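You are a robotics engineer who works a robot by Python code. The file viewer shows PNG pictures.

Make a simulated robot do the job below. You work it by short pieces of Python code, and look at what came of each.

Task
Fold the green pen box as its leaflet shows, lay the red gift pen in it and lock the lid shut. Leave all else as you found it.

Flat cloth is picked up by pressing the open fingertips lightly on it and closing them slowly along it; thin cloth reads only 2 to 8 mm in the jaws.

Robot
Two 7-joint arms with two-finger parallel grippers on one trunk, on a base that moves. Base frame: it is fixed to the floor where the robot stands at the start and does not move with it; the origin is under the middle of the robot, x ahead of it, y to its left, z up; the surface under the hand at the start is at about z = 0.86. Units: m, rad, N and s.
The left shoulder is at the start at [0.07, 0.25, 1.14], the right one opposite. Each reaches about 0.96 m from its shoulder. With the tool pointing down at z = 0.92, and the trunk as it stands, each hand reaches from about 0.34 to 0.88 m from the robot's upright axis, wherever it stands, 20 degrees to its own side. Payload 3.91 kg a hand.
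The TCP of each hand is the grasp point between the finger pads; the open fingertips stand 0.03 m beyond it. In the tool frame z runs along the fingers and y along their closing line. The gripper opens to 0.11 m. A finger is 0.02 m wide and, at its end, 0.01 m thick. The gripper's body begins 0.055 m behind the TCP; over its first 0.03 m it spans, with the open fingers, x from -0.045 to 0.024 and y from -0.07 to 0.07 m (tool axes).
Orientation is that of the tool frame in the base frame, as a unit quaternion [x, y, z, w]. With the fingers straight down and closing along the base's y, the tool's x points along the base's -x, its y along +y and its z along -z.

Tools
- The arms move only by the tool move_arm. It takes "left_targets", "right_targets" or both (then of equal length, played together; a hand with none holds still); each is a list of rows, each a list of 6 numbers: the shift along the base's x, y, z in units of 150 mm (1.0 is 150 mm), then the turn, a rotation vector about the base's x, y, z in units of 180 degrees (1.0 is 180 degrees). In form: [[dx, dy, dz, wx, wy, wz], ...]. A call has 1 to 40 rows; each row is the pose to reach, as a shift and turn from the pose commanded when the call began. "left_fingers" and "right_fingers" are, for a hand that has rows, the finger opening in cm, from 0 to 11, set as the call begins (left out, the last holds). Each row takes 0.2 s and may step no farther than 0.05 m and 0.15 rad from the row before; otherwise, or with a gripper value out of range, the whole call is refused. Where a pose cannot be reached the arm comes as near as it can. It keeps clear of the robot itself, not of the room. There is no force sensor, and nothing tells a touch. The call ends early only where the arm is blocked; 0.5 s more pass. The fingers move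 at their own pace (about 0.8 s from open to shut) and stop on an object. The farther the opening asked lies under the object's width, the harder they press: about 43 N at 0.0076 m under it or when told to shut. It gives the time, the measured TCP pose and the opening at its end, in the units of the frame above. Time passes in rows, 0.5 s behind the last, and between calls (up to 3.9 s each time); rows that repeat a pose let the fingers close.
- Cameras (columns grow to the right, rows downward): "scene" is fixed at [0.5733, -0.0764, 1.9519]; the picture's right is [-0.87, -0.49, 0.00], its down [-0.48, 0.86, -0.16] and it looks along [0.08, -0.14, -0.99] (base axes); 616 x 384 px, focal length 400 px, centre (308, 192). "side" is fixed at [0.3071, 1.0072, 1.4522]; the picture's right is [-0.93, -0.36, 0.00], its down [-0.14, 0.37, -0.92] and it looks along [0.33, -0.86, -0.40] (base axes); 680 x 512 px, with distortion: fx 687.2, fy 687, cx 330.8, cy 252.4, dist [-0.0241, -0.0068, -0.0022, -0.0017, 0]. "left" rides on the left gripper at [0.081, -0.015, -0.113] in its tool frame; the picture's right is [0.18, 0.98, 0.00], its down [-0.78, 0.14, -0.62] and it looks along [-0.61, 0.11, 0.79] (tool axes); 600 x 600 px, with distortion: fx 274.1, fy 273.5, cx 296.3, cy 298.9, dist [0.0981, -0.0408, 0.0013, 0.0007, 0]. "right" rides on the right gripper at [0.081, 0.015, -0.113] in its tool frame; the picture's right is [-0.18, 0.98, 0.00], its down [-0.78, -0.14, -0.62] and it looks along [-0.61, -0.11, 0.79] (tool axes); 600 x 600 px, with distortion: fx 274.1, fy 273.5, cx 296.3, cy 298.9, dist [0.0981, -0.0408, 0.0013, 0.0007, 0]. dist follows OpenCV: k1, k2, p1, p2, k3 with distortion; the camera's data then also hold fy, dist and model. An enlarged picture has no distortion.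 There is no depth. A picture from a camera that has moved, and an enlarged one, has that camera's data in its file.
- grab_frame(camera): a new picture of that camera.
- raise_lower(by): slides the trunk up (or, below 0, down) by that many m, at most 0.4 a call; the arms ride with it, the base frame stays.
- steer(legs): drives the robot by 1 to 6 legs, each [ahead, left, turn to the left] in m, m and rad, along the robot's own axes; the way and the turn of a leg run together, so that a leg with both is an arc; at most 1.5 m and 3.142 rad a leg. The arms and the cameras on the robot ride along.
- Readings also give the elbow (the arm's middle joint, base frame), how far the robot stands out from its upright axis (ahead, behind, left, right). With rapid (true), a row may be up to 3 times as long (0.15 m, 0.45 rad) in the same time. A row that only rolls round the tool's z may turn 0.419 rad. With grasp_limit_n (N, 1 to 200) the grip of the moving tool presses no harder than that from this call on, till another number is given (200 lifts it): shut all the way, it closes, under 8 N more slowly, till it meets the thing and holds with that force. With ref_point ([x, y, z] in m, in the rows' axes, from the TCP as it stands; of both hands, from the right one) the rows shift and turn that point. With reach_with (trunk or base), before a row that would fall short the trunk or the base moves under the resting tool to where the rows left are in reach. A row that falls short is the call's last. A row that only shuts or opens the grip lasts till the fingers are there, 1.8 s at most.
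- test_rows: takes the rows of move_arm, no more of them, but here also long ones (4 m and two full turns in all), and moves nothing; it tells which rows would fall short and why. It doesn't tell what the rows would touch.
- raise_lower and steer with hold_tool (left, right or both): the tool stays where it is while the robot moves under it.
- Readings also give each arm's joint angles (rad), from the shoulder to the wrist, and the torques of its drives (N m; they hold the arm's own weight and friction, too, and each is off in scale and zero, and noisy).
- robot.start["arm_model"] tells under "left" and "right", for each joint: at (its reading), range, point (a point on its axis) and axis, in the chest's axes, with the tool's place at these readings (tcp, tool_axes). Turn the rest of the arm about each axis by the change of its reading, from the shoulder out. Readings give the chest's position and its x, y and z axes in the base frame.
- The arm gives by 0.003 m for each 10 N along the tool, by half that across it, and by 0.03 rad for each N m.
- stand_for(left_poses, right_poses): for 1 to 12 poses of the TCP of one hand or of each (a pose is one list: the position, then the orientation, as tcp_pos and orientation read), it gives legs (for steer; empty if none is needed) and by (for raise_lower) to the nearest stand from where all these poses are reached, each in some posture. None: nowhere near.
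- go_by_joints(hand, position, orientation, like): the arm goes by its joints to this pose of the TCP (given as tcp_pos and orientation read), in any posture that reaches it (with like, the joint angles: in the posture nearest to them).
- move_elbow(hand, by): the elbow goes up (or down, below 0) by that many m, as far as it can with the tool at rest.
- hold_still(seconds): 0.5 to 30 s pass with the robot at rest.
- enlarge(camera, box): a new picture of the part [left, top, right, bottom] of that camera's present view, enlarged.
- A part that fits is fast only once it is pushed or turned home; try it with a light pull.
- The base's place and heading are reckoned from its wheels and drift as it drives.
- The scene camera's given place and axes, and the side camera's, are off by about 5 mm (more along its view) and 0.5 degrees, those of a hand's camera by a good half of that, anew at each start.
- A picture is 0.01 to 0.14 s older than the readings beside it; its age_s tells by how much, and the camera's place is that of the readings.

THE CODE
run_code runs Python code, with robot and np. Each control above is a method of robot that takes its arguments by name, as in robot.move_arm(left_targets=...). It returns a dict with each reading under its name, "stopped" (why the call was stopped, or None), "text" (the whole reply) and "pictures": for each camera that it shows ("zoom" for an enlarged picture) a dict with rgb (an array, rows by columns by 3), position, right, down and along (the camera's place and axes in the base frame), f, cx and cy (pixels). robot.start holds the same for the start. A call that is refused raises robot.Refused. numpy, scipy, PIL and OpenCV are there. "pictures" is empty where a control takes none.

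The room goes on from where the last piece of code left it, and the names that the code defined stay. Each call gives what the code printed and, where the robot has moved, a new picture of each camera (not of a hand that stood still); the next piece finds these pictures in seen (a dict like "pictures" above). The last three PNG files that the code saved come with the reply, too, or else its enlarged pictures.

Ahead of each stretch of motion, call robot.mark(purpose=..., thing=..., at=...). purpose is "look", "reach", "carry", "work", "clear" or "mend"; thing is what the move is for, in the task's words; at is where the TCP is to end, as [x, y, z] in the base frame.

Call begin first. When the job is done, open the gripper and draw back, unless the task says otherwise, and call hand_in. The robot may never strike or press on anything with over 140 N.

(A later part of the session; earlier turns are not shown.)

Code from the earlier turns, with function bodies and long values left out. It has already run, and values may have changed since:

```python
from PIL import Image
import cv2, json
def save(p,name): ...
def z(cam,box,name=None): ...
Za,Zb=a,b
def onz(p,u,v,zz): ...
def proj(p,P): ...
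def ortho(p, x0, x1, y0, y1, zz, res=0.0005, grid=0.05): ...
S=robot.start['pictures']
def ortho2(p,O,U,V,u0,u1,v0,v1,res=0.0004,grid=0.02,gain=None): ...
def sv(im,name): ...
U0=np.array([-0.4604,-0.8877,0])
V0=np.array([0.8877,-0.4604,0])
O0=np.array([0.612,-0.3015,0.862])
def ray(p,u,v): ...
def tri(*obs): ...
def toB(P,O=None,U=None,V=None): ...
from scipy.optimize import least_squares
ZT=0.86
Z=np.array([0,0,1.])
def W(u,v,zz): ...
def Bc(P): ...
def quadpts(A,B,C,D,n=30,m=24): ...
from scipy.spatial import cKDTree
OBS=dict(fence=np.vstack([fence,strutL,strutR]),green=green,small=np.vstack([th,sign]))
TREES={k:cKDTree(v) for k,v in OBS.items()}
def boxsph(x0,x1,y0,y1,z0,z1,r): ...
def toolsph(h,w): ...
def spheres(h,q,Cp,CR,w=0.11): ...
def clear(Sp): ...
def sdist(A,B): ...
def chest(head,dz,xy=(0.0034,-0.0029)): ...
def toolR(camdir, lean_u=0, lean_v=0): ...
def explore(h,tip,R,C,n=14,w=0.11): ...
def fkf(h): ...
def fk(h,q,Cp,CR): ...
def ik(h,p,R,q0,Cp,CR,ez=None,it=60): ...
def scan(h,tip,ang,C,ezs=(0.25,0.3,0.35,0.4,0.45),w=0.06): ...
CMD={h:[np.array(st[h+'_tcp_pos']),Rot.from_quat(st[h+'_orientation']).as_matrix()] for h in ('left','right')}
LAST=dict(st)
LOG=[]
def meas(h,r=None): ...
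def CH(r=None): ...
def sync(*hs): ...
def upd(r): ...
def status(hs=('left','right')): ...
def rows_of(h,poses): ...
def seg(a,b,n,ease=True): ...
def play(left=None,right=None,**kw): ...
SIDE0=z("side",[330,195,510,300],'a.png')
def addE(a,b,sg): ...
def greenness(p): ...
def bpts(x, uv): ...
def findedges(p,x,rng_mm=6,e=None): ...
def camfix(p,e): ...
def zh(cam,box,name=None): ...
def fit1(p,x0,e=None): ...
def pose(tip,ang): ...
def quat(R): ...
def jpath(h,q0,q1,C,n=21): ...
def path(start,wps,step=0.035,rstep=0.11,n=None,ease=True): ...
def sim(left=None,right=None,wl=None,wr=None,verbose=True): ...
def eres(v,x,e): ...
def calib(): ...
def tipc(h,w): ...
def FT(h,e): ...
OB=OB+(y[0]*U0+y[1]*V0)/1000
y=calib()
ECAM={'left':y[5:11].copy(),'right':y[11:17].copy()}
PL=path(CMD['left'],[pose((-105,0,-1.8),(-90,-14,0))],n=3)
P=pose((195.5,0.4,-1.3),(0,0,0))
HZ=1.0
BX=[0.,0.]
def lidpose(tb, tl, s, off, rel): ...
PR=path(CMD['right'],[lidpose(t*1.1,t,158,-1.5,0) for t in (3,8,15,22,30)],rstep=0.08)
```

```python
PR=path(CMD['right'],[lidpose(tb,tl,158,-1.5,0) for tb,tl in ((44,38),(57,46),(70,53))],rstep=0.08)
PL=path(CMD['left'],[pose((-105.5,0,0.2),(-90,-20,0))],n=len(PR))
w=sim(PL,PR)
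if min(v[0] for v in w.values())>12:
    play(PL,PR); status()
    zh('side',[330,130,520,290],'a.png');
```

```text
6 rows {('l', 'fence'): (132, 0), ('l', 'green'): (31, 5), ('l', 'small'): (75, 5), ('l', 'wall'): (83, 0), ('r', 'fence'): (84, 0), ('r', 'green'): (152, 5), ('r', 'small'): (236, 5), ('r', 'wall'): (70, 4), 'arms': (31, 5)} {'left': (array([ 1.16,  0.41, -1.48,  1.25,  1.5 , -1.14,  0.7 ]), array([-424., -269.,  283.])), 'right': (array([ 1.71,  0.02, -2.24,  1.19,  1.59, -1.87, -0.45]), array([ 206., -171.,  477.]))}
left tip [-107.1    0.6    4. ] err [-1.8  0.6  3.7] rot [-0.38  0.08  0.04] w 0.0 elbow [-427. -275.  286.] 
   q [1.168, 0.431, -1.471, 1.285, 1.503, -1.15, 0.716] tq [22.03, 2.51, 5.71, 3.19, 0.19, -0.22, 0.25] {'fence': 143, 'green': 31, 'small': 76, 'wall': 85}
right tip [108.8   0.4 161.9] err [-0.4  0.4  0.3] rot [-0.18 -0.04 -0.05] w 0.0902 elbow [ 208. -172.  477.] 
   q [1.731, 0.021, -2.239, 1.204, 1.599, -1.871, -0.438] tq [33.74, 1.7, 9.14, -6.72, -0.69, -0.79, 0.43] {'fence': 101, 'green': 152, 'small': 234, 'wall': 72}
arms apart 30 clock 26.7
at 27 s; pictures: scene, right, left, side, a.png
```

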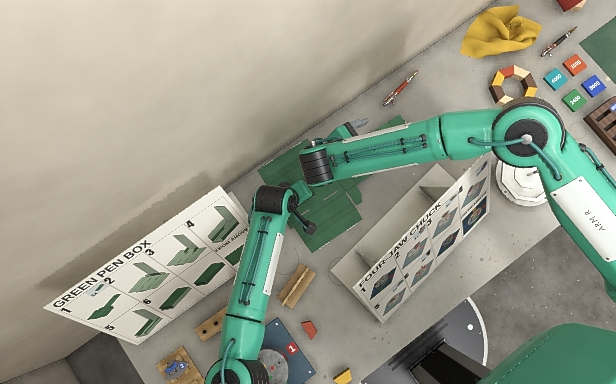

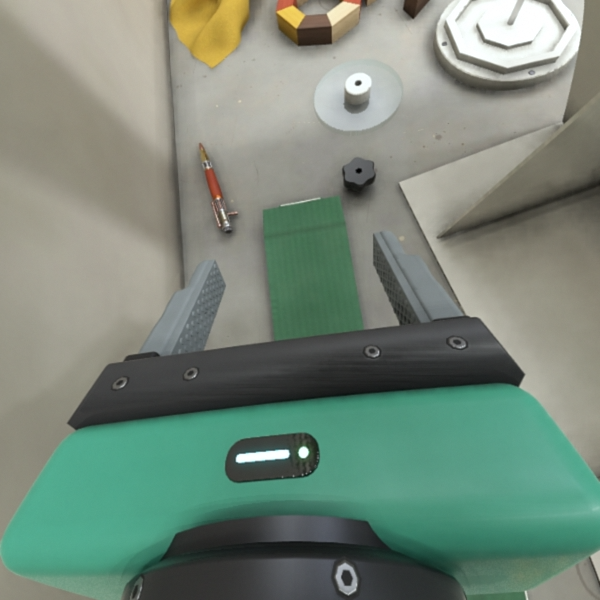

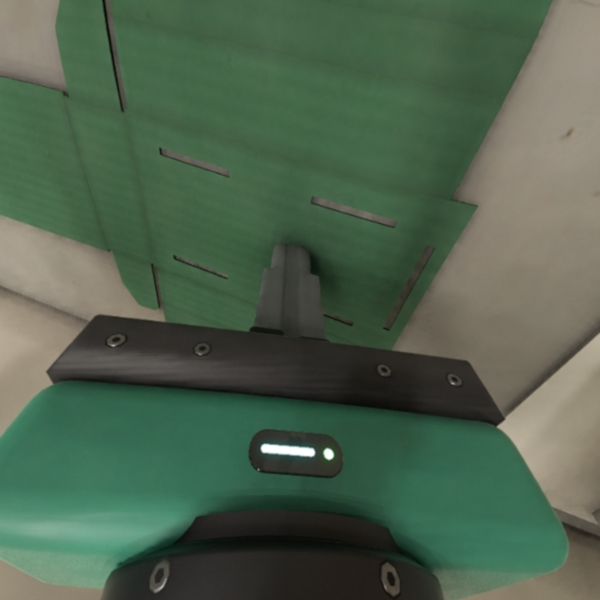

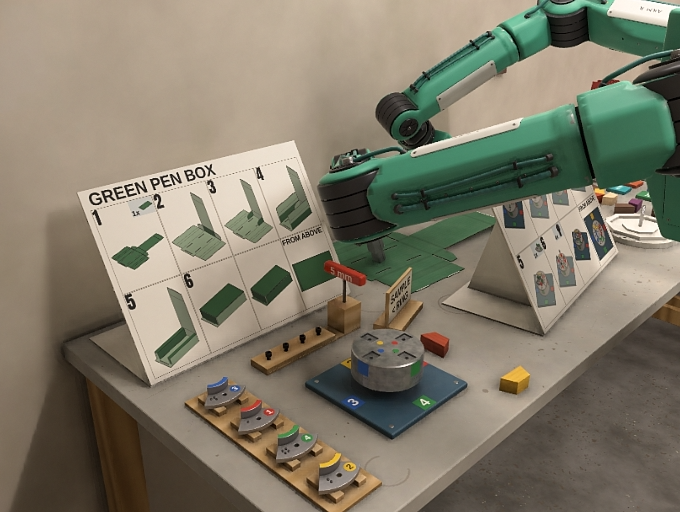

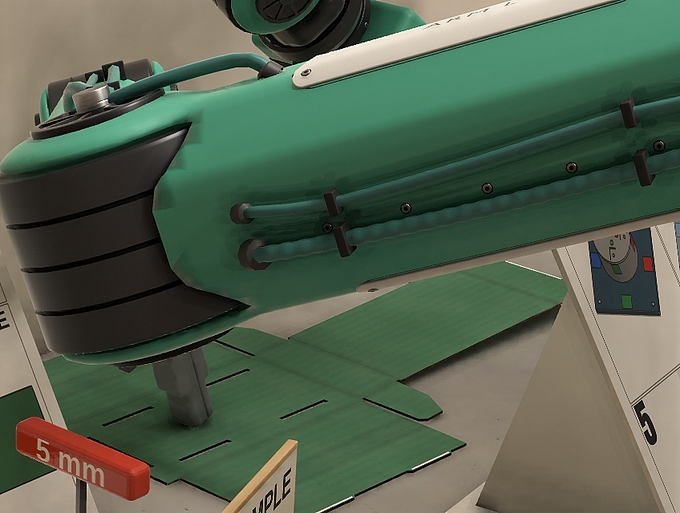

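```python
def fitcam(p,obs,pos_s=5,rot_s=0.5):
    def f(e):
        pc=camfix(p,e); r=[(proj(pc,W(*X))-np.array(uv))/1.0 for X,uv in obs]
        return np.r_[np.concatenate(r),e[:3]/pos_s,e[3:]/rot_s]
    s=least_squares(f,np.zeros(6)); print(s.x,np.abs(s.fun[:-6]).max()); return s.x
TOPZ=0.0
ECAM['side']=fitcam(SIDE0,[((248.5,48,TOPZ),(522,131)),((21.3,-97.7,TOPZ),(481,300)),((-4.7,-137,TOPZ),(509,335)),((-4.7,137,TOPZ),(147,193)),((37.5,50,TOPZ),(298,215)),((37.5,-50,TOPZ),(428,266)),((-184,-50.3,TOPZ),(157,381))])
pa0=Za
def pix_from(p,du,dv):  # where the raw scene camera saw blank point
    return lambda X: proj(p,np.array([O0[0],O0[1],0.862])+((X[0]/1.0)*U0+(X[1]-1.5)*V0)/1000)
g=pix_from(Za,0,0)
ECAM['scene']=fitcam(Za,[((u*1.002,v*1.002,TOPZ),g((u,v))) for u,v in [(-183.5,50),(-183.5,-50),(-171,136.7),(-171,-136.7),(-4.7,136.7),(-4.7,-136.7),(248,48),(248,-48)]])
def cam(p): return camfix(p,ECAM[p['cam']])
# articulated model (top-face hinges)
def model(tb=0,kl=0,kf=0,en=0,ef=0,N=(0,0,0),F=(0,0,0),box=(0,0,0,0),roll=0,pitch=0):
    def Rv(a): a=np.radians(a); return np.array([[np.cos(a),0,-np.sin(a)],[0,1,0],[np.sin(a),0,np.cos(a)]])
    def Ru(a): a=np.radians(a); return np.array([[1,0,0],[0,np.cos(a),-np.sin(a)],[0,np.sin(a),np.cos(a)]])
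    def ch(T,h,R):
        h=np.array(h,float); return (T[0]@R,T[0]@(h-R@h)+T[1])
    c,s=np.cos(np.radians(box[2])),np.sin(np.radians(box[2]))
    T0=(np.array([[c,-s,0],[s,c,0],[0,0,1]])@Ru(roll)@Rv(pitch),np.array([box[0],box[1],box[3]+TOPZ]))
    P={}
    def add(n,T,pts): P[n]=np.array([[a,b,0.] for a,b in pts])@T[0].T+T[1]
    add('floor',T0,[(0,50.3),(-184,50.3),(-184,-50.3),(0,-50.3)])
    add('slotF',T0,[(-177.3,29),(-173.3,29),(-173.3,-29),(-177.3,-29)])
    for k,(a,b) in enumerate(((-156,-112),(-63.5,-19.5))):
        for sg in (1,-1): add('slot%d%d'%(k,sg),T0,[(a,32.5*sg),(b,32.5*sg),(b,36.5*sg),(a,36.5*sg)])
    Tb=ch(T0,(0,0,0),Rv(tb)); add('back',Tb,[(0,48),(37.5,48),(37.5,-48),(0,-48)])
    Tl=ch(Tb,(37.5,0,0),Rv(kl)); add('lid',Tl,[(37.5,50),(212,50),(212,-50),(37.5,-50)])
    Tf=ch(Tl,(212,0,0),Rv(kf)); add('flap',Tf,[(212,50),(248.5,48),(248.5,28),(251.3,25.5),(251.3,-25.5),(248.5,-28),(248.5,-48),(212,-50)])
    for n,sg,e,A in (('N',-1,en,N),('F',1,ef,F)):
        Te=ch(Tb,(0,48*sg,0),Ru(sg*e)); add('ear'+n,Te,[(2,48*sg),(2,93.5*sg),(6,97.7*sg),(21.3,97.7*sg),(32,77*sg),(33.7,48*sg)])
        T1=ch(T0,(0,50.3*sg,0),Ru(sg*A[0])); add('out'+n,T1,[(-172.7,50.3*sg),(-172.7,86*sg),(-2.6,86*sg),(-2.5,50.3*sg)])
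        T2=ch(T1,(0,86*sg,0),Ru(sg*A[1])); add('top'+n,T2,[(-172.7,86*sg),(-172.6,102.5*sg),(-2.8,102.5*sg),(-2.6,86*sg)])
        T3=ch(T2,(0,102.5*sg,0),Ru(sg*A[2])); add('in'+n,T3,[(a,b*sg) for a,b in [(-172.6,102.5),(-171.3,137),(-154,137),(-152.5,139.7),(-115.5,139.7),(-114,137),(-62,137),(-60.5,139.7),(-23.5,139.7),(-22,137),(-4.7,137),(-2.8,102.5)]])
    return P
def Wn(P): return OB+(P[:,:1]*U0+P[:,1:2]*V0+P[:,2:3]*Z)/1000
def overlay(p,M,name,only=None,col=(255,0,0)):
    im=np.ascontiguousarray(np.array(p['rgb']).astype(np.uint8)); pc=cam(p)
    for k,P in M.items():
        if only and not any(k.startswith(o) for o in only): continue
        Pw=Wn(P)
        if ((Pw-pc['position'])@pc['along']).min()<0.01: continue
        uv=proj(pc,Pw); cv2.polylines(im,[np.round(uv*8).astype(np.int32)],True,col,1,cv2.LINE_AA,3)
    if name: sv(im,name)
    return im
ps=zh('side',[360,210,510,290]); pr=zh('right',[230,170,390,340]); 
save(ps,'a.png'); save(pr,'b.png')
pl=zh('left',[0,0,330,330],'c.png')
```

```text
[ 1.1759  8.7937 -0.8972  0.318   0.0798 -0.3531] 3.1484985751981185
[-0.1409 -6.2599 -3.2925 -0.5892 -0.1295 -0.0278] 0.48066366637686997
at 27 s; pictures: a.png, b.png, c.png
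```

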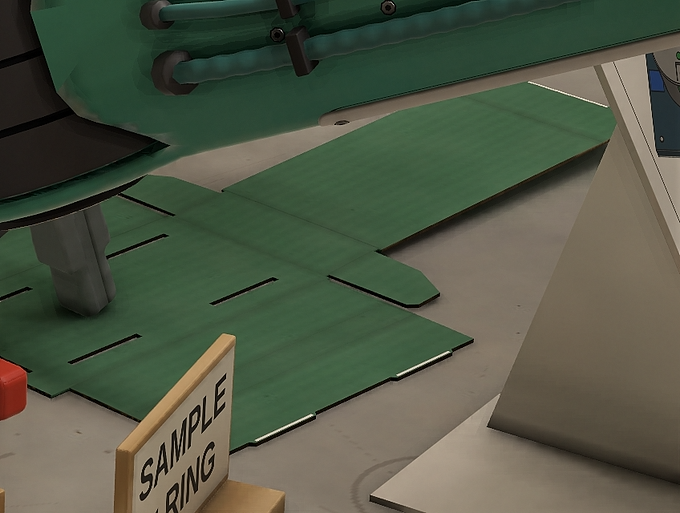

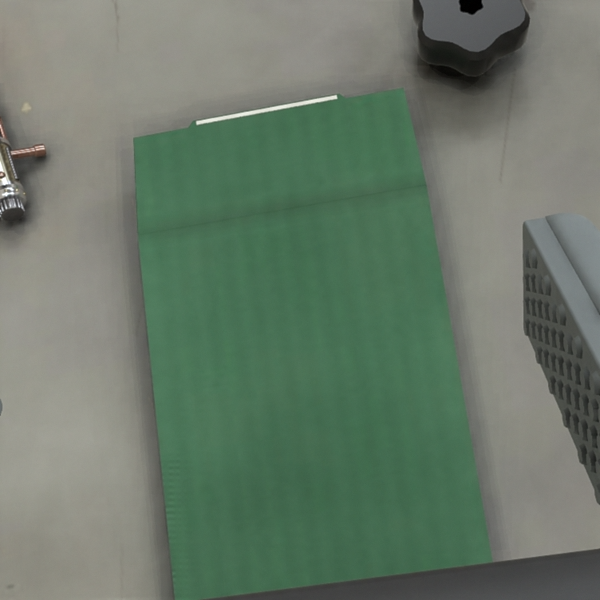

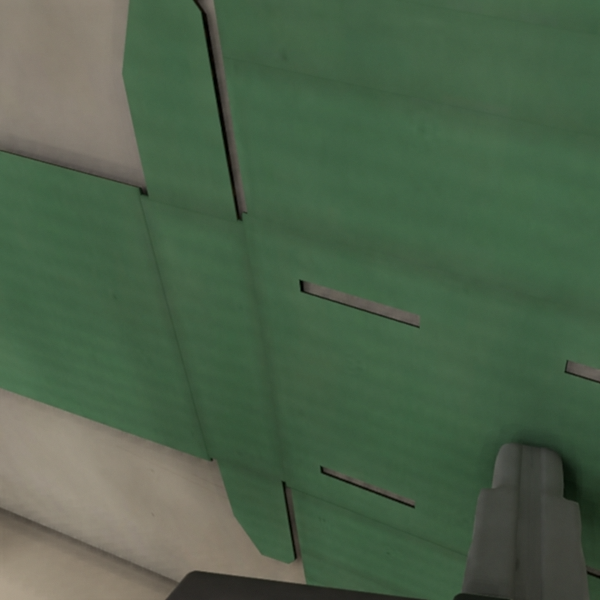

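```python
def fitm(obs,names,x0,fixed={},show=True):
    def mk(x):
        kw=dict(tb=0,kl=0,kf=0,en=0,ef=0,N0=0,N1=0,N2=0,F0=0,F1=0,F2=0,bu=0,bv=0,byaw=0,bz=0,roll=0,pitch=0); kw.update(fixed); kw.update(dict(zip(names,x)))
        return model(kw['tb'],kw['kl'],kw['kf'],kw['en'],kw['ef'],(kw['N0'],kw['N1'],kw['N2']),(kw['F0'],kw['F1'],kw['F2']),(kw['bu'],kw['bv'],kw['byaw'],kw['bz']),kw['roll'],kw['pitch'])
    def f(x):
        M=mk(x); r=[]
        for p,k,i,uv in obs:
            pc=cam(p); X=Wn(M[k][i:i+1])[0]; r.append((proj(pc,X)-np.array(uv))/pc['f']*np.linalg.norm(X-pc['position'])*1000)
        return np.r_[np.concatenate(r),(np.array(x)-np.array(x0))*0.003]
    s=least_squares(f,np.array(x0,float))
    if show: print({n:round(v,1) for n,v in zip(names,s.x)},'res',s.fun[:2*len(obs)].reshape(-1,2).round(1).tolist())
    return mk(s.x),dict(fixed,**dict(zip(names,s.x)))
obs=[(ps,'lid',0,(222,190)),(ps,'lid',3,(384,250)),(ps,'earN',3,(439,293)),(ps,'inN',10,(473,340)),(ps,'floor',2,(51,395)),
(pr,'flap',1,(134,138)),(pr,'flap',6,(403,88)),(pr,'flap',0,(139,233)),(pr,'flap',7,(427,185)),(pl,'lid',3,(147,189)),(pl,'lid',0,(211,459)),(pl,'slot1-1',1,(302,291)),(pl,'slot11',1,(322,472))]
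M,st_=fitm(obs,['tb','kl','kf','bu','bv','byaw'],[5,0,0,0,0,0]); print(M['flap'],M['lid'])
```

```text
{'tb': np.float64(2.2), 'kl': np.float64(2.1), 'kf': np.float64(-0.6), 'bu': np.float64(0.5), 'bv': np.float64(1.6), 'byaw': np.float64(-0.1)} res [[0.1, 1.0], [-2.0, 1.0], [-0.4, 0.3], [-0.8, -0.7], [-0.6, -0.5], [-0.3, 0.0], [0.7, 0.1], [-0.6, 0.5], [0.0, -0.1], [-2.3, -0.4], [1.3, 0.7], [-0.4, 0.5], [-0.8, -2.9]]
[[212.0443  51.2345  14.4086]
 [248.4646  49.179   16.7728]
 [248.4341  29.179   16.7728]
 [251.2244  26.6747  16.9542]
 [251.1466 -24.3252  16.9542]
 [248.3487 -26.821   16.7728]
 [248.3182 -46.8209  16.7728]
 [211.8918 -48.7654  14.4086]] [[ 38.0283  51.5      1.4238]
 [212.0443  51.2345  14.4086]
 [211.8918 -48.7654  14.4086]
 [ 37.8758 -48.4999   1.4238]]
at 27 s; pictures: none, as the robot has not moved
```

```python
import os
p30=zh('side',[330,130,520,290])
obs=[(p30,'lid',0,(286,324)),(p30,'lid',3,(400,364)),(p30,'earN',3,(441,401)),(p30,'earN',2,(424,416)),(p30,'inN',10,(466,444)),(p30,'floor',2,(157,484)),(p30,'earF',3,(238,316)),(p30,'earF',2,(211,319))]
M,_=fitm(obs,['tb','bz','pitch'],[20,0,0],fixed=dict(bv=1.5))
print(sorted(os.listdir('.'))[-12:])
print([ (r['clock'],list(r['pictures'])) for r in LOG])
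print(LOG[-1]['text'])
r30=LOG[-2]; r0=LOG[-3]
def fix(r,c):
    p=dict(r['pictures'][c]); p['cam']=c
    if c in('left','right'): p['Rt']=meas(c,r)[1]; p['tcp']=meas(c,r)[0]
    return p
if 'right' in r30['pictures']:
    a_=np.array(r0['pictures']['right']['rgb'])[120:360,150:430]; b_=np.array(r30['pictures']['right']['rgb'])[120:360,150:430]
    sv(cv2.resize(np.hstack([a_,b_]).astype(np.uint8),None,fx=2.2,fy=2.2,interpolation=cv2.INTER_CUBIC),'a.png')
```

```text
{'tb': np.float64(14.1), 'bz': np.float64(3.6), 'pitch': np.float64(1.5)} res [[0.8, -0.1], [-0.4, 1.2], [0.1, -0.8], [1.5, -2.7], [-0.7, -3.8], [5.5, 0.1], [-11.6, 0.2], [-2.8, 5.6]]
['.mark', '.new', '.shown', 'a.png', 'b.png', 'blank.png', 'c.png', 'leaf.png', 'leaf2.png', 'now.json', 'pics', 'printed.txt']
[(2.1, []), (16.4, []), (20.7, []), (21.7, []), (22.9, []), (25.0, []), (26.7, [])]
clock: 26.7
left_tcp_pos: [0.6675, -0.2147, 0.8921]
left_orientation: [0.233, 0.956, -0.172, -0.041]
left_gripper_width: 0.0
left_joint angles: [1.168, 0.431, -1.471, 1.285, 1.503, -1.15, 0.716]
left_joint torques: [22.03, 2.51, 5.71, 3.19, 0.19, -0.22, 0.25]
left_elbow: [0.5656, 0.1869, 1.1456]
right_tcp_pos: [0.5742, -0.3942, 1.0399]
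right_orientation: [-0.464, 0.765, -0.233, -0.382]
right_gripper_width: 0.0902
right_joint angles: [1.731, 0.021, -2.239, 1.204, 1.599, -1.871, -0.438]
right_joint torques: [33.74, 1.7, 9.14, -6.72, -0.69, -0.79, 0.43]
right_elbow: [0.3641, -0.4245, 1.3369]
left joints allow a turn about the tool's z of: [3.665, -2.269]
right joints allow a turn about the tool's z of: [3.491, -2.443]
trunk travel left (down, up): [-0.725, 0.215]
robot x, y, heading: [0.031, -0.0178, -0.41]
stands out: [0.726, 0.29, 0.477, 0.326]
chest position: [0.0358, -0.0168, 1.2862]
chest axes: [[0.9175, -0.3978, -0.0045], [0.3978, 0.9175, -0.0005], [0.0043, -0.0013, 1.0]]
at 27 s; pictures: 074_zoom.png
```

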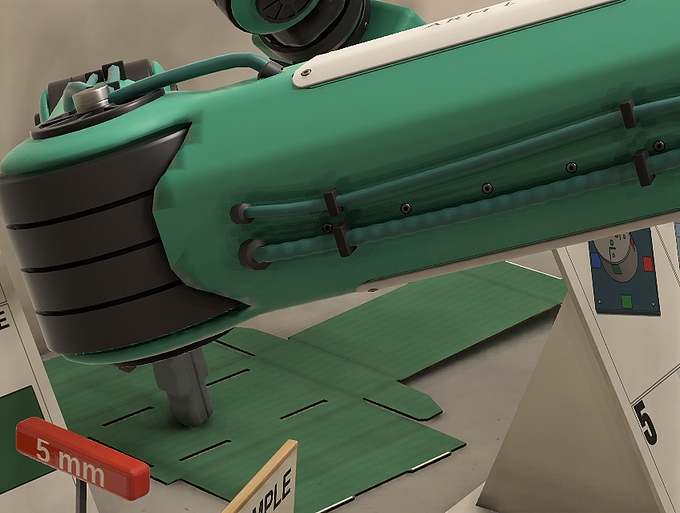

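```python
fs=sorted(os.listdir('pics')); print(fs[-22:])
```

```text
['067_scene.json', '067_scene.png', '067_side.json', '067_side.png', '069_zoom.json', '069_zoom.png', '070_left.json', '070_left.png', '070_right.json', '070_right.png', '070_scene.json', '070_scene.png', '070_side.json', '070_side.png', '071_zoom.json', '071_zoom.png', '072_zoom.json', '072_zoom.png', '073_zoom.json', '073_zoom.png', '074_zoom.json', '074_zoom.png']
at 27 s; pictures: none, as the robot has not moved
```

```python
print([f for f in fs if f.endswith('png')][-26:])
def ld(n): return np.array(Image.open('pics/'+n).convert('RGB'))
rs=[f for f in fs if f.endswith('right.png')]; print(rs)
a_=ld(rs[-3])[120:360,150:430]; b_=ld(rs[-2])[120:360,150:430]
sv(cv2.resize(np.hstack([a_,b_]),None,fx=2.2,fy=2.2,interpolation=cv2.INTER_CUBIC),'a.png')
zs=[f for f in fs if f.endswith('zoom.png')]
for f_ in zs[-8:]: print(f_,open('pics/'+f_.replace('png','json')).read()[:200])
```

```text
['057_side.png', '058_zoom.png', '059_zoom.png', '061_left.png', '061_right.png', '061_scene.png', '061_side.png', '063_zoom.png', '064_left.png', '064_right.png', '064_scene.png', '064_side.png', '066_zoom.png', '067_left.png', '067_right.png', '067_scene.png', '067_side.png', '069_zoom.png', '070_left.png', '070_right.png', '070_scene.png', '070_side.png', '071_zoom.png', '072_zoom.png', '073_zoom.png', '074_zoom.png']
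['000_right.png', '001_right.png', '034_right.png', '037_right.png', '044_right.png', '046_right.png', '048_right.png', '057_right.png', '061_right.png', '064_right.png', '067_right.png', '070_right.png']
059_zoom.png {"position": [0.4732, -0.5567, 1.0155], "right": [-0.7907, 0.6124, 0.0021], "down": [0.4832, 0.6219, 0.6163], "along": [0.3761, 0.4882, -0.7875], "f": 698.7, "cx": 315.5, "cy": 474.8, "age_s": 0.027}
063_zoom.png {"position": [0.4729, -0.5558, 1.0036], "right": [-0.791, 0.6118, 0.0004], "down": [0.4819, 0.6228, 0.6164], "along": [0.3768, 0.4877, -0.7875], "f": 601.5, "cx": 292.6, "cy": 409.5, "age_s": 0.035}
066_zoom.png {"position": [0.3071, 1.0072, 1.4522], "right": [-0.9347, -0.3555, 0.0], "down": [-0.1423, 0.3742, -0.9164], "along": [0.3258, -0.8565, -0.4003], "f": 2197.7, "cx": 37.4, "cy": 392.2, "age_s": 0.096}
069_zoom.png {"position": [0.3071, 1.0072, 1.4522], "right": [-0.9347, -0.3555, 0.0], "down": [-0.1423, 0.3742, -0.9164], "along": [0.3258, -0.8565, -0.4003], "f": 2197.7, "cx": 37.4, "cy": 392.2, "age_s": 0.102}
071_zoom.png {"position": [0.3071, 1.0072, 1.4522], "right": [-0.9347, -0.3555, 0.0], "down": [-0.1423, 0.3742, -0.9164], "along": [0.3258, -0.8565, -0.4003], "f": 3103.0, "cx": -132.0, "cy": 266.8, "age_s": 0.102
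072_zoom.png {"position": [0.5805, -0.3495, 1.1719], "right": [-0.8237, 0.5479, -0.1457], "down": [0.5665, 0.7843, -0.2529], "along": [-0.0242, -0.2907, -0.9565], "f": 978.8, "cx": 252.4, "cy": 453.2, "age_s": 0.0
073_zoom.png {"position": [0.6071, -0.156, 1.0027], "right": [0.2669, 0.9006, -0.343], "down": [0.8471, -0.0495, 0.5291], "along": [0.4596, -0.4318, -0.7761], "f": 495.1, "cx": 538.2, "cy": 543.8, "age_s": 0.052}
074_zoom.png {"position": [0.3071, 1.0072, 1.4522], "right": [-0.9347, -0.3555, 0.0], "down": [-0.1423, 0.3742, -0.9164], "along": [0.3258, -0.8565, -0.4003], "f": 2197.7, "cx": 37.4, "cy": 392.2, "age_s": 0.102}
at 27 s; pictures: a.png
```

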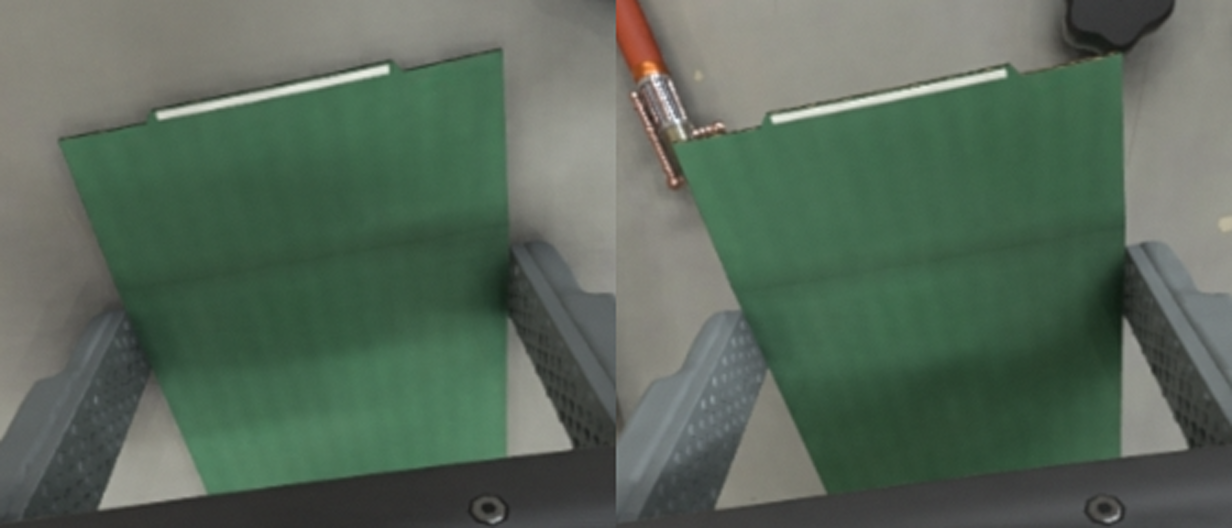

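```python
psc=dict(S['scene']); psc['cam']='scene'
prr=dict(seen['right']); prr['cam']='right'; prr['Rt']=meas('right')[1]
for n,a_,b_ in (('hub',(472,126),(357,82)),('knob',(432.5,144.5),(358,171)),('pentip',(417.5,70.5),(200,143)),('penend',(384,104),(227,231))):
    X,e=tri((cam(psc),*a_),(cam(prr),*b_)); print(n,Bc(X).round(1),e)
for uv in ((315,95),(402,95),(358,131),(358,60)): print(Bc(onz(cam(prr),*uv,0.862)).round())
for uv in ((172,100),(182,280),(400,182),(437,238),(560,124)): print('wall/base',Bc(onz(cam(prr),*uv,0.858)).round())
Xh=W(385,-95,0)
ring=lambda c,r,zs: np.array([W(c[0]+r*np.cos(a),c[1]+r*np.sin(a),zz) for a in np.linspace(0,6.28,24) for zz in zs])
_old=OBS['small']
```

```text
hub [390.9 -89.6  29.6] [0.0015 0.0015]
knob [271.  -72.4  22.8] [0.0009 0.0009]
pentip [367.4 127.6  16.6] [0.0002 0.0002]
penend [230.9  98.8  11.8] [0.0003 0.0003]
[421. -37.   2.]
[ 387. -147.    2.]
[347. -85.   2.]
[ 463. -102.    2.]
wall/base [477. 179.  -2.]
wall/base [180. 167.  -2.]
wall/base [ 263. -123.   -2.]
wall/base [ 181. -148.   -2.]
wall/base [ 297. -307.   -2.]
at 27 s; pictures: none, as the robot has not moved
```

```python
pen_pts=np.array([W(230+t*138,98+t*29,zz) for t in np.linspace(0,1,20) for zz in (8,16)])
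OBS['small']=np.vstack([_old,ring((389,-92),58,(3,)),ring((390,-90),15,(15,30)),ring((269,-72),20,(10,23)),pen_pts]); TREES['small']=cKDTree(OBS['small'])
_clear=clear
def clear(Sp):
    d=_clear(Sp); big=Sp[:,3]>0.0075; d['table']=round(1000*float((Sp[big,2]-Sp[big,3]).min()-ZT)); return d
G2=(190,1.3,8.6)
PR=path(CMD['right'],[pose((160,1,110),(0,-10,0)),pose((192,1.3,50),(0,35,0)),pose((192,1.3,22),(0,45,0)),pose(G2,(0,45,0))],step=0.03,rstep=0.115)
w=sim(None,PR,wr=0.11)
print(robot.test_rows(right_targets=rows_of('right',PR))['text'])
```

```text
18 rows {('r', 'fence'): (66, 10), ('r', 'green'): (167, 0), ('r', 'small'): (20, 17), ('r', 'wall'): (70, 0), ('r', 'table'): (31, 17), 'arms': (47, 0)} {'left': (array([ 1.17,  0.43, -1.47,  1.28,  1.5 , -1.15,  0.72]), array([-431., -271.,  281.])), 'right': (array([ 1.16,  0.85, -1.62,  1.31,  2.27, -0.89, -1.49]), array([ 510., -294.,  317.]))}
every row is in reach
at 27 s; pictures: scene, side
```

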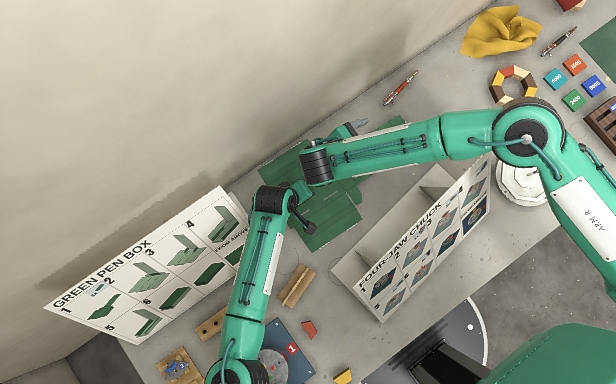

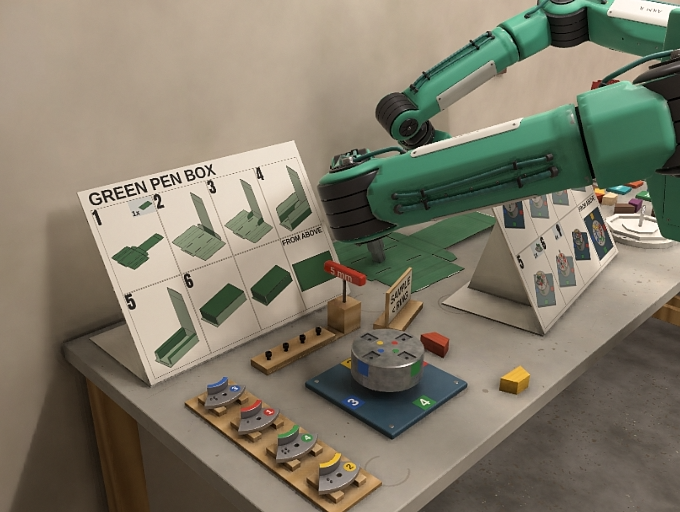

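```python
robot.mark(purpose="mend",thing="lid of the green pen box",at=PR[-1][0].tolist())
play(right=PR,right_fingers=11); status()
zh('right',[150,200,460,360],'a.png'); zh('side',[400,170,520,260],'b.png');
```

```text
left tip [-107.1    0.5    3.9] err [-1.7  0.4  3.7] rot [-0.14  0.04  0.16] w 0.0 elbow [-430. -275.  286.] 
   q [1.166, 0.431, -1.473, 1.279, 1.501, -1.152, 0.714] tq [22.41, -0.35, 7.12, 3.14, 0.2, 0.28, 0.09] {'fence': 143, 'green': 31, 'small': 78, 'wall': 85, 'table': 65}
right tip [191.5   2.3   7.7] err [ 1.4  1.2 -0.8] rot [-0.12  0.27  0.33] w 0.1102 elbow [ 513. -298.  312.] 
   q [1.15, 0.852, -1.602, 1.316, 2.246, -0.887, -1.473] tq [27.56, 4.41, 13.04, -0.91, 0.44, 0.16, 0.45] {'fence': 83, 'green': 444, 'small': 22, 'wall': 79, 'table': 33}
arms apart 278 clock 30.7
at 31 s; pictures: scene, right, side, a.png, b.png
```

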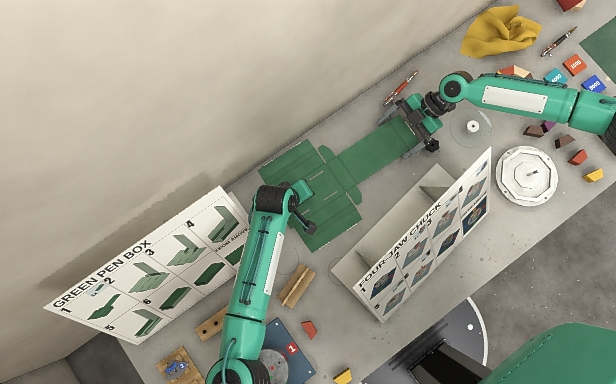

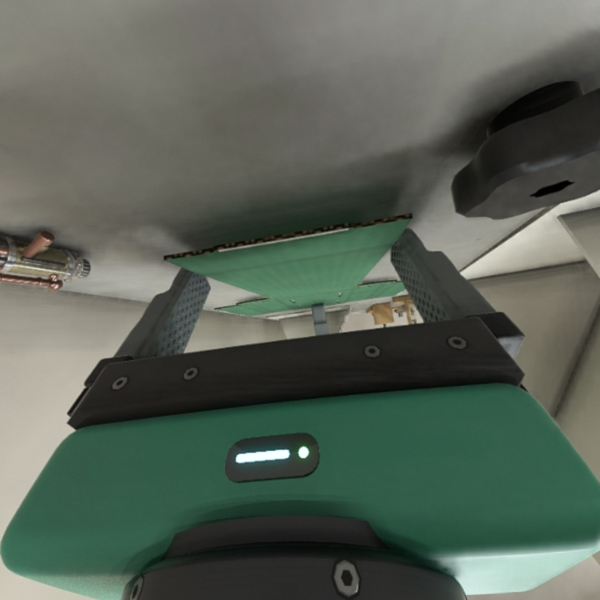

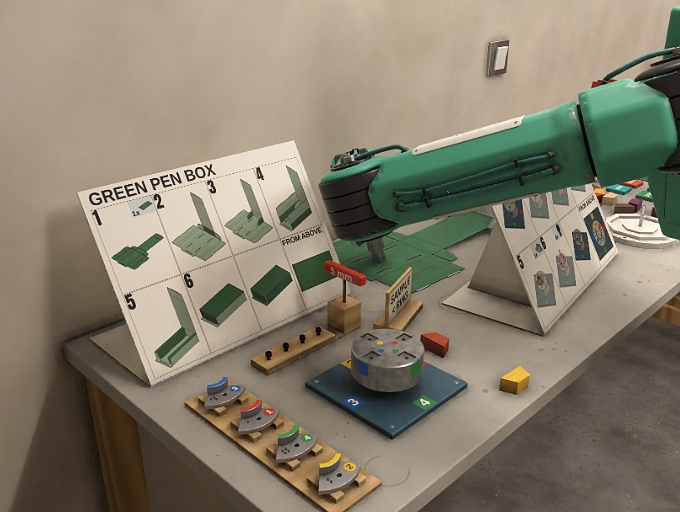

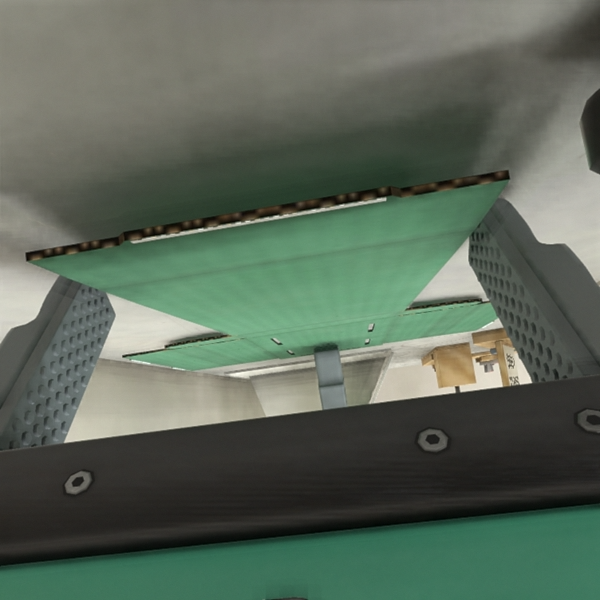

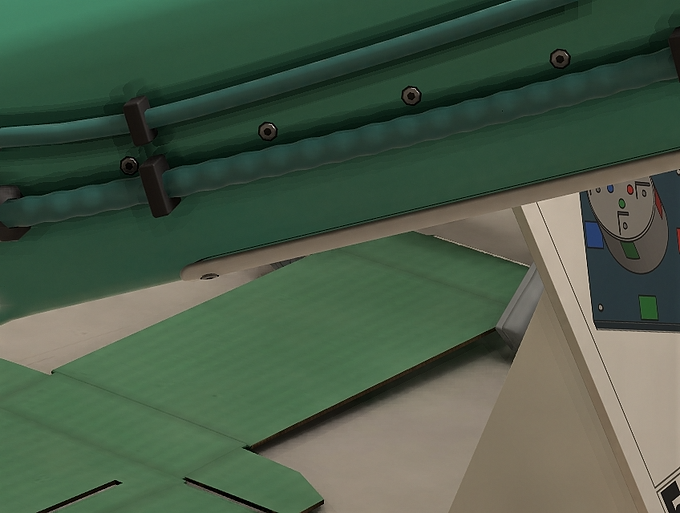

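```python
HZ=1.5; BX=[0.3,1.3]
robot.mark(purpose="mend",thing="lid of the green pen box",at=CMD['right'][0].tolist())
play(right=[tuple(CMD['right'])]*3,right_fingers=9.0,grasp_limit_n=36); print(LAST['right_gripper_width'])
g2=lambda tb,tl: lidpose(tb,tl,152.6,-6.3,49.3)
print(Bc(g2(2.2,4.3)[0]),Bc(CMD['right'][0]))
G2A=zh('right',[150,200,460,360])
PR=path(CMD['right'],[g2(tb,tl) for tb,tl in ((7,11),(14,20),(23,30),(33,40),(43,50))],rstep=0.085)
w=sim(None,PR)
if LAST['right_gripper_width']>0.096 and min(v[0] for v in w.values())>12:
    robot.mark(purpose="work",thing="back wall of the green pen box",at=g2(88,95)[0].tolist())
    play(right=PR); status()
    G2B=zh('right',[150,200,460,360],'a.png'); ps=zh('side',[360,170,510,290],'b.png'); pl=zh('left',[0,0,330,330],'c.png')
```

```text
0.0987
[211.6241   1.3     29.3124] [211.2089   1.3     29.8134]
11 rows {('r', 'fence'): (69, 5), ('r', 'green'): (344, 10), ('r', 'small'): (30, 0), ('r', 'wall'): (72, 9), ('r', 'table'): (48, 0), 'arms': (183, 10)} {'left': (array([ 1.17,  0.43, -1.47,  1.28,  1.5 , -1.15,  0.71]), array([-428., -271.,  284.])), 'right': (array([ 1.71,  0.56, -1.96,  1.52,  1.7 , -1.27, -0.58]), array([ 413., -208.,  470.]))}
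left tip [-106.6    0.6    4. ] err [-1.3  0.5  3.7] rot [-0.35  0.1   0.17] w 0.0 elbow [-430. -275.  286.] 
   q [1.164, 0.431, -1.471, 1.281, 1.501, -1.148, 0.714] tq [22.52, 2.04, 6.77, 2.28, 0.13, -0.01, 0.17] {'fence': 143, 'green': 31, 'small': 77, 'wall': 85, 'table': 64}
right tip [130.1   1.4 140.6] err [-0.7 -0.1  0.7] rot [-0.32 -0.09  0.19] w 0.0987 elbow [ 414. -210.  477.] 
   q [1.73, 0.557, -1.983, 1.541, 1.707, -1.258, -0.565] tq [31.92, -0.34, 14.36, -4.49, 0.07, 0.33, 0.42] {'fence': 100, 'green': 344, 'small': 163, 'wall': 74, 'table': 227}
arms apart 186 clock 34.8
at 35 s; pictures: scene, right, side, a.png, b.png, c.png
```

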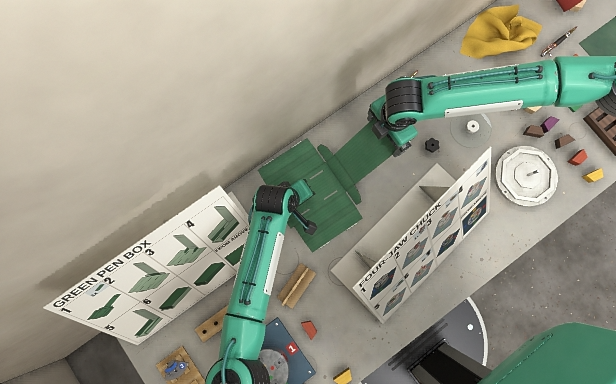

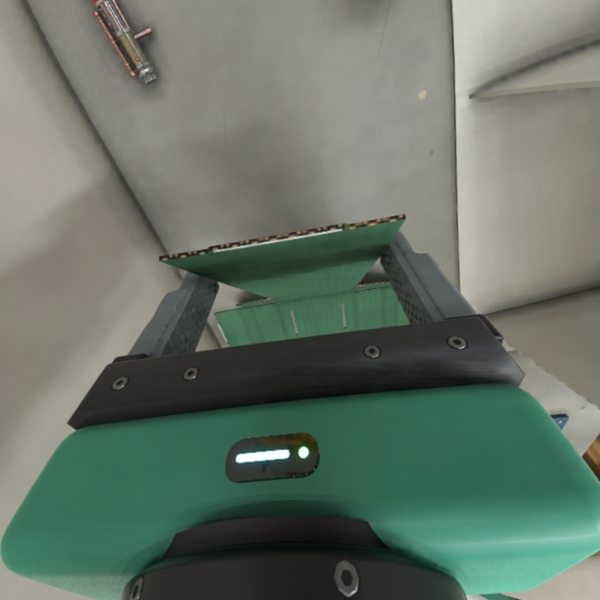

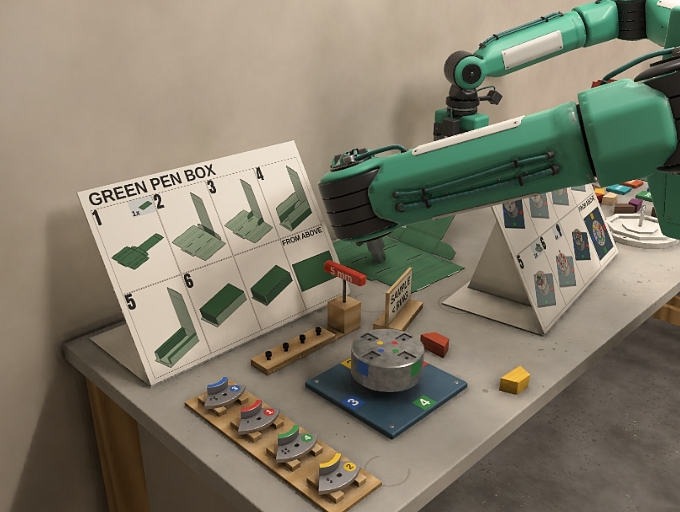

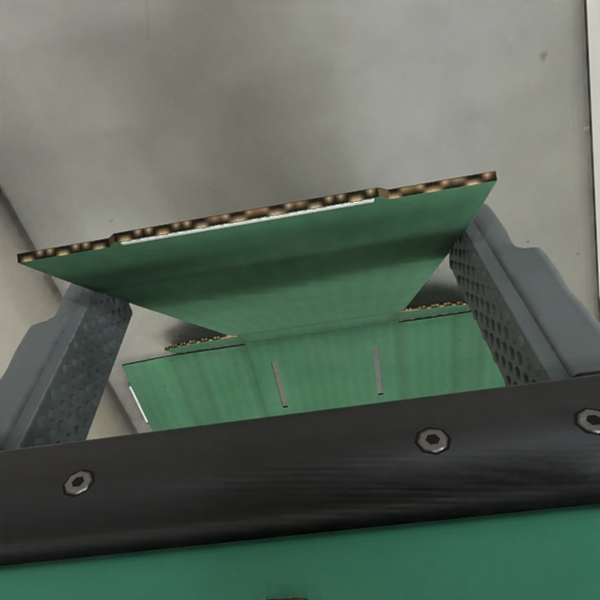

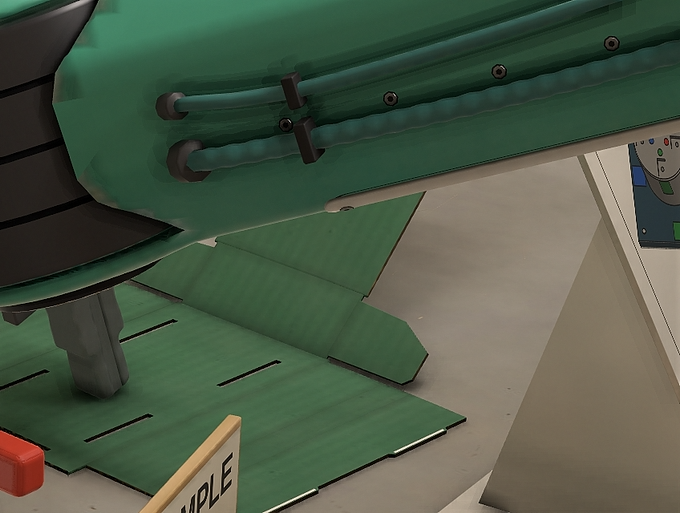

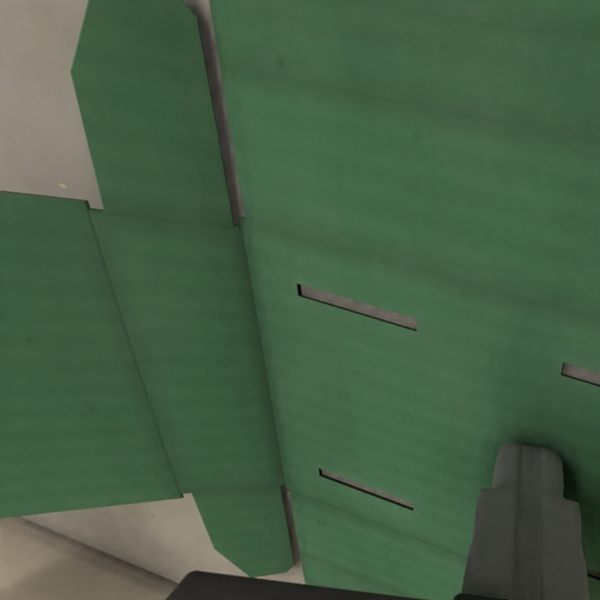

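```python
PR=path(CMD['right'],[g2(tb,tl) for tb,tl in ((54,60),(65,70),(77,80),(89,89),(100,96))],rstep=0.085)
w=sim(None,PR); t=robot.test_rows(right_targets=rows_of('right',PR))['text']; print(t)
if 'every row' in t and min(v[0] for v in w.values())>12:
    play(right=PR); status()
    G2C=zh('right',[150,200,460,360],'a.png'); ps=zh('side',[360,170,510,290],'b.png'); pl=zh('left',[0,0,330,330],'c.png')
```

```text
11 rows {('r', 'fence'): (107, 0), ('r', 'green'): (75, 10), ('r', 'small'): (170, 0), ('r', 'wall'): (64, 10), ('r', 'table'): (223, 10), 'arms': (-2, 10)} {'left': (array([ 1.16,  0.43, -1.47,  1.28,  1.5 , -1.15,  0.71]), array([-429., -271.,  283.])), 'right': (array([ 1.71, -0.22, -2.18,  0.9 ,  1.71, -1.89, -0.52]), array([ 112., -191.,  473.]))}
every row is in reach
at 35 s; pictures: scene, side
```

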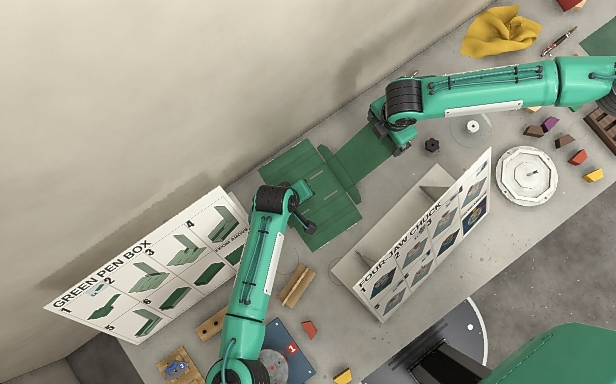

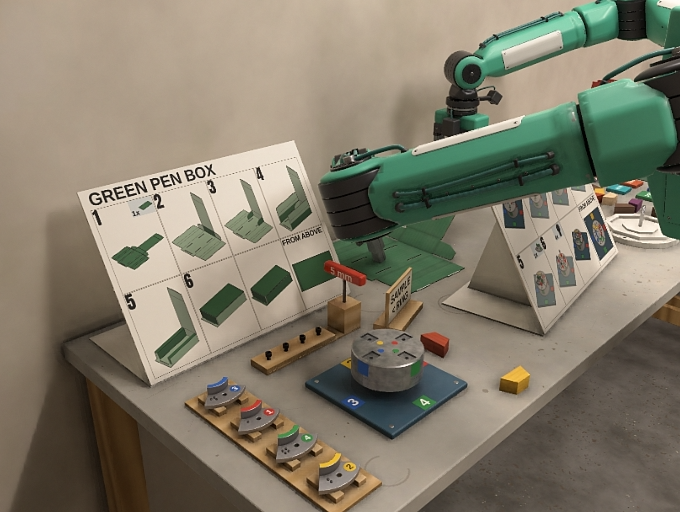

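```python
PR=path(CMD['right'],[g2(tb,tl) for tb,tl in ((55,59),(68,68),(83,77),(100,86))],rstep=0.08)
w=sim(None,PR)
if min(v[0] for v in w.values())>12:
    play(right=PR); status()
    G2C=zh('right',[150,200,460,360],'a.png'); ps=zh('side',[360,170,510,290],'b.png'); pl=zh('left',[0,0,330,330],'c.png')
```

```text
10 rows {('r', 'fence'): (106, 0), ('r', 'green'): (127, 9), ('r', 'small'): (169, 0), ('r', 'wall'): (66, 8), ('r', 'table'): (230, 0), 'arms': (40, 9)} {'left': (array([ 1.16,  0.43, -1.47,  1.28,  1.5 , -1.15,  0.71]), array([-429., -271.,  283.])), 'right': (array([ 1.77, -0.05, -2.11,  1.1 ,  1.73, -1.76, -0.46]), array([ 176., -178.,  497.]))}
left tip [-107.2    1.9    4.8] err [-1.8  1.8  4.5] rot [-0.35  0.1   0.17] w 0.0 elbow [-431. -272.  281.] 
   q [1.164, 0.429, -1.473, 1.279, 1.501, -1.148, 0.714] tq [22.09, 1.59, 6.47, 3.6, 0.23, -0.06, 0.16] {'fence': 143, 'green': 30, 'small': 76, 'wall': 85, 'table': 63}
right tip [  8.5   1.1 191. ] err [-2.4 -0.2  0.6] rot [-0.52  0.19 -0.18] w 0.0987 elbow [ 182. -180.  498.] 
   q [1.761, -0.051, -2.094, 1.11, 1.714, -1.782, -0.447] tq [32.67, 2.3, 11.03, -7.46, -0.16, 0.37, 0.37] {'fence': 136, 'green': 126, 'small': 227, 'wall': 70, 'table': 240}
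arms apart 39 clock 37.3
at 37 s; pictures: scene, right, side, a.png, b.png, c.png
```

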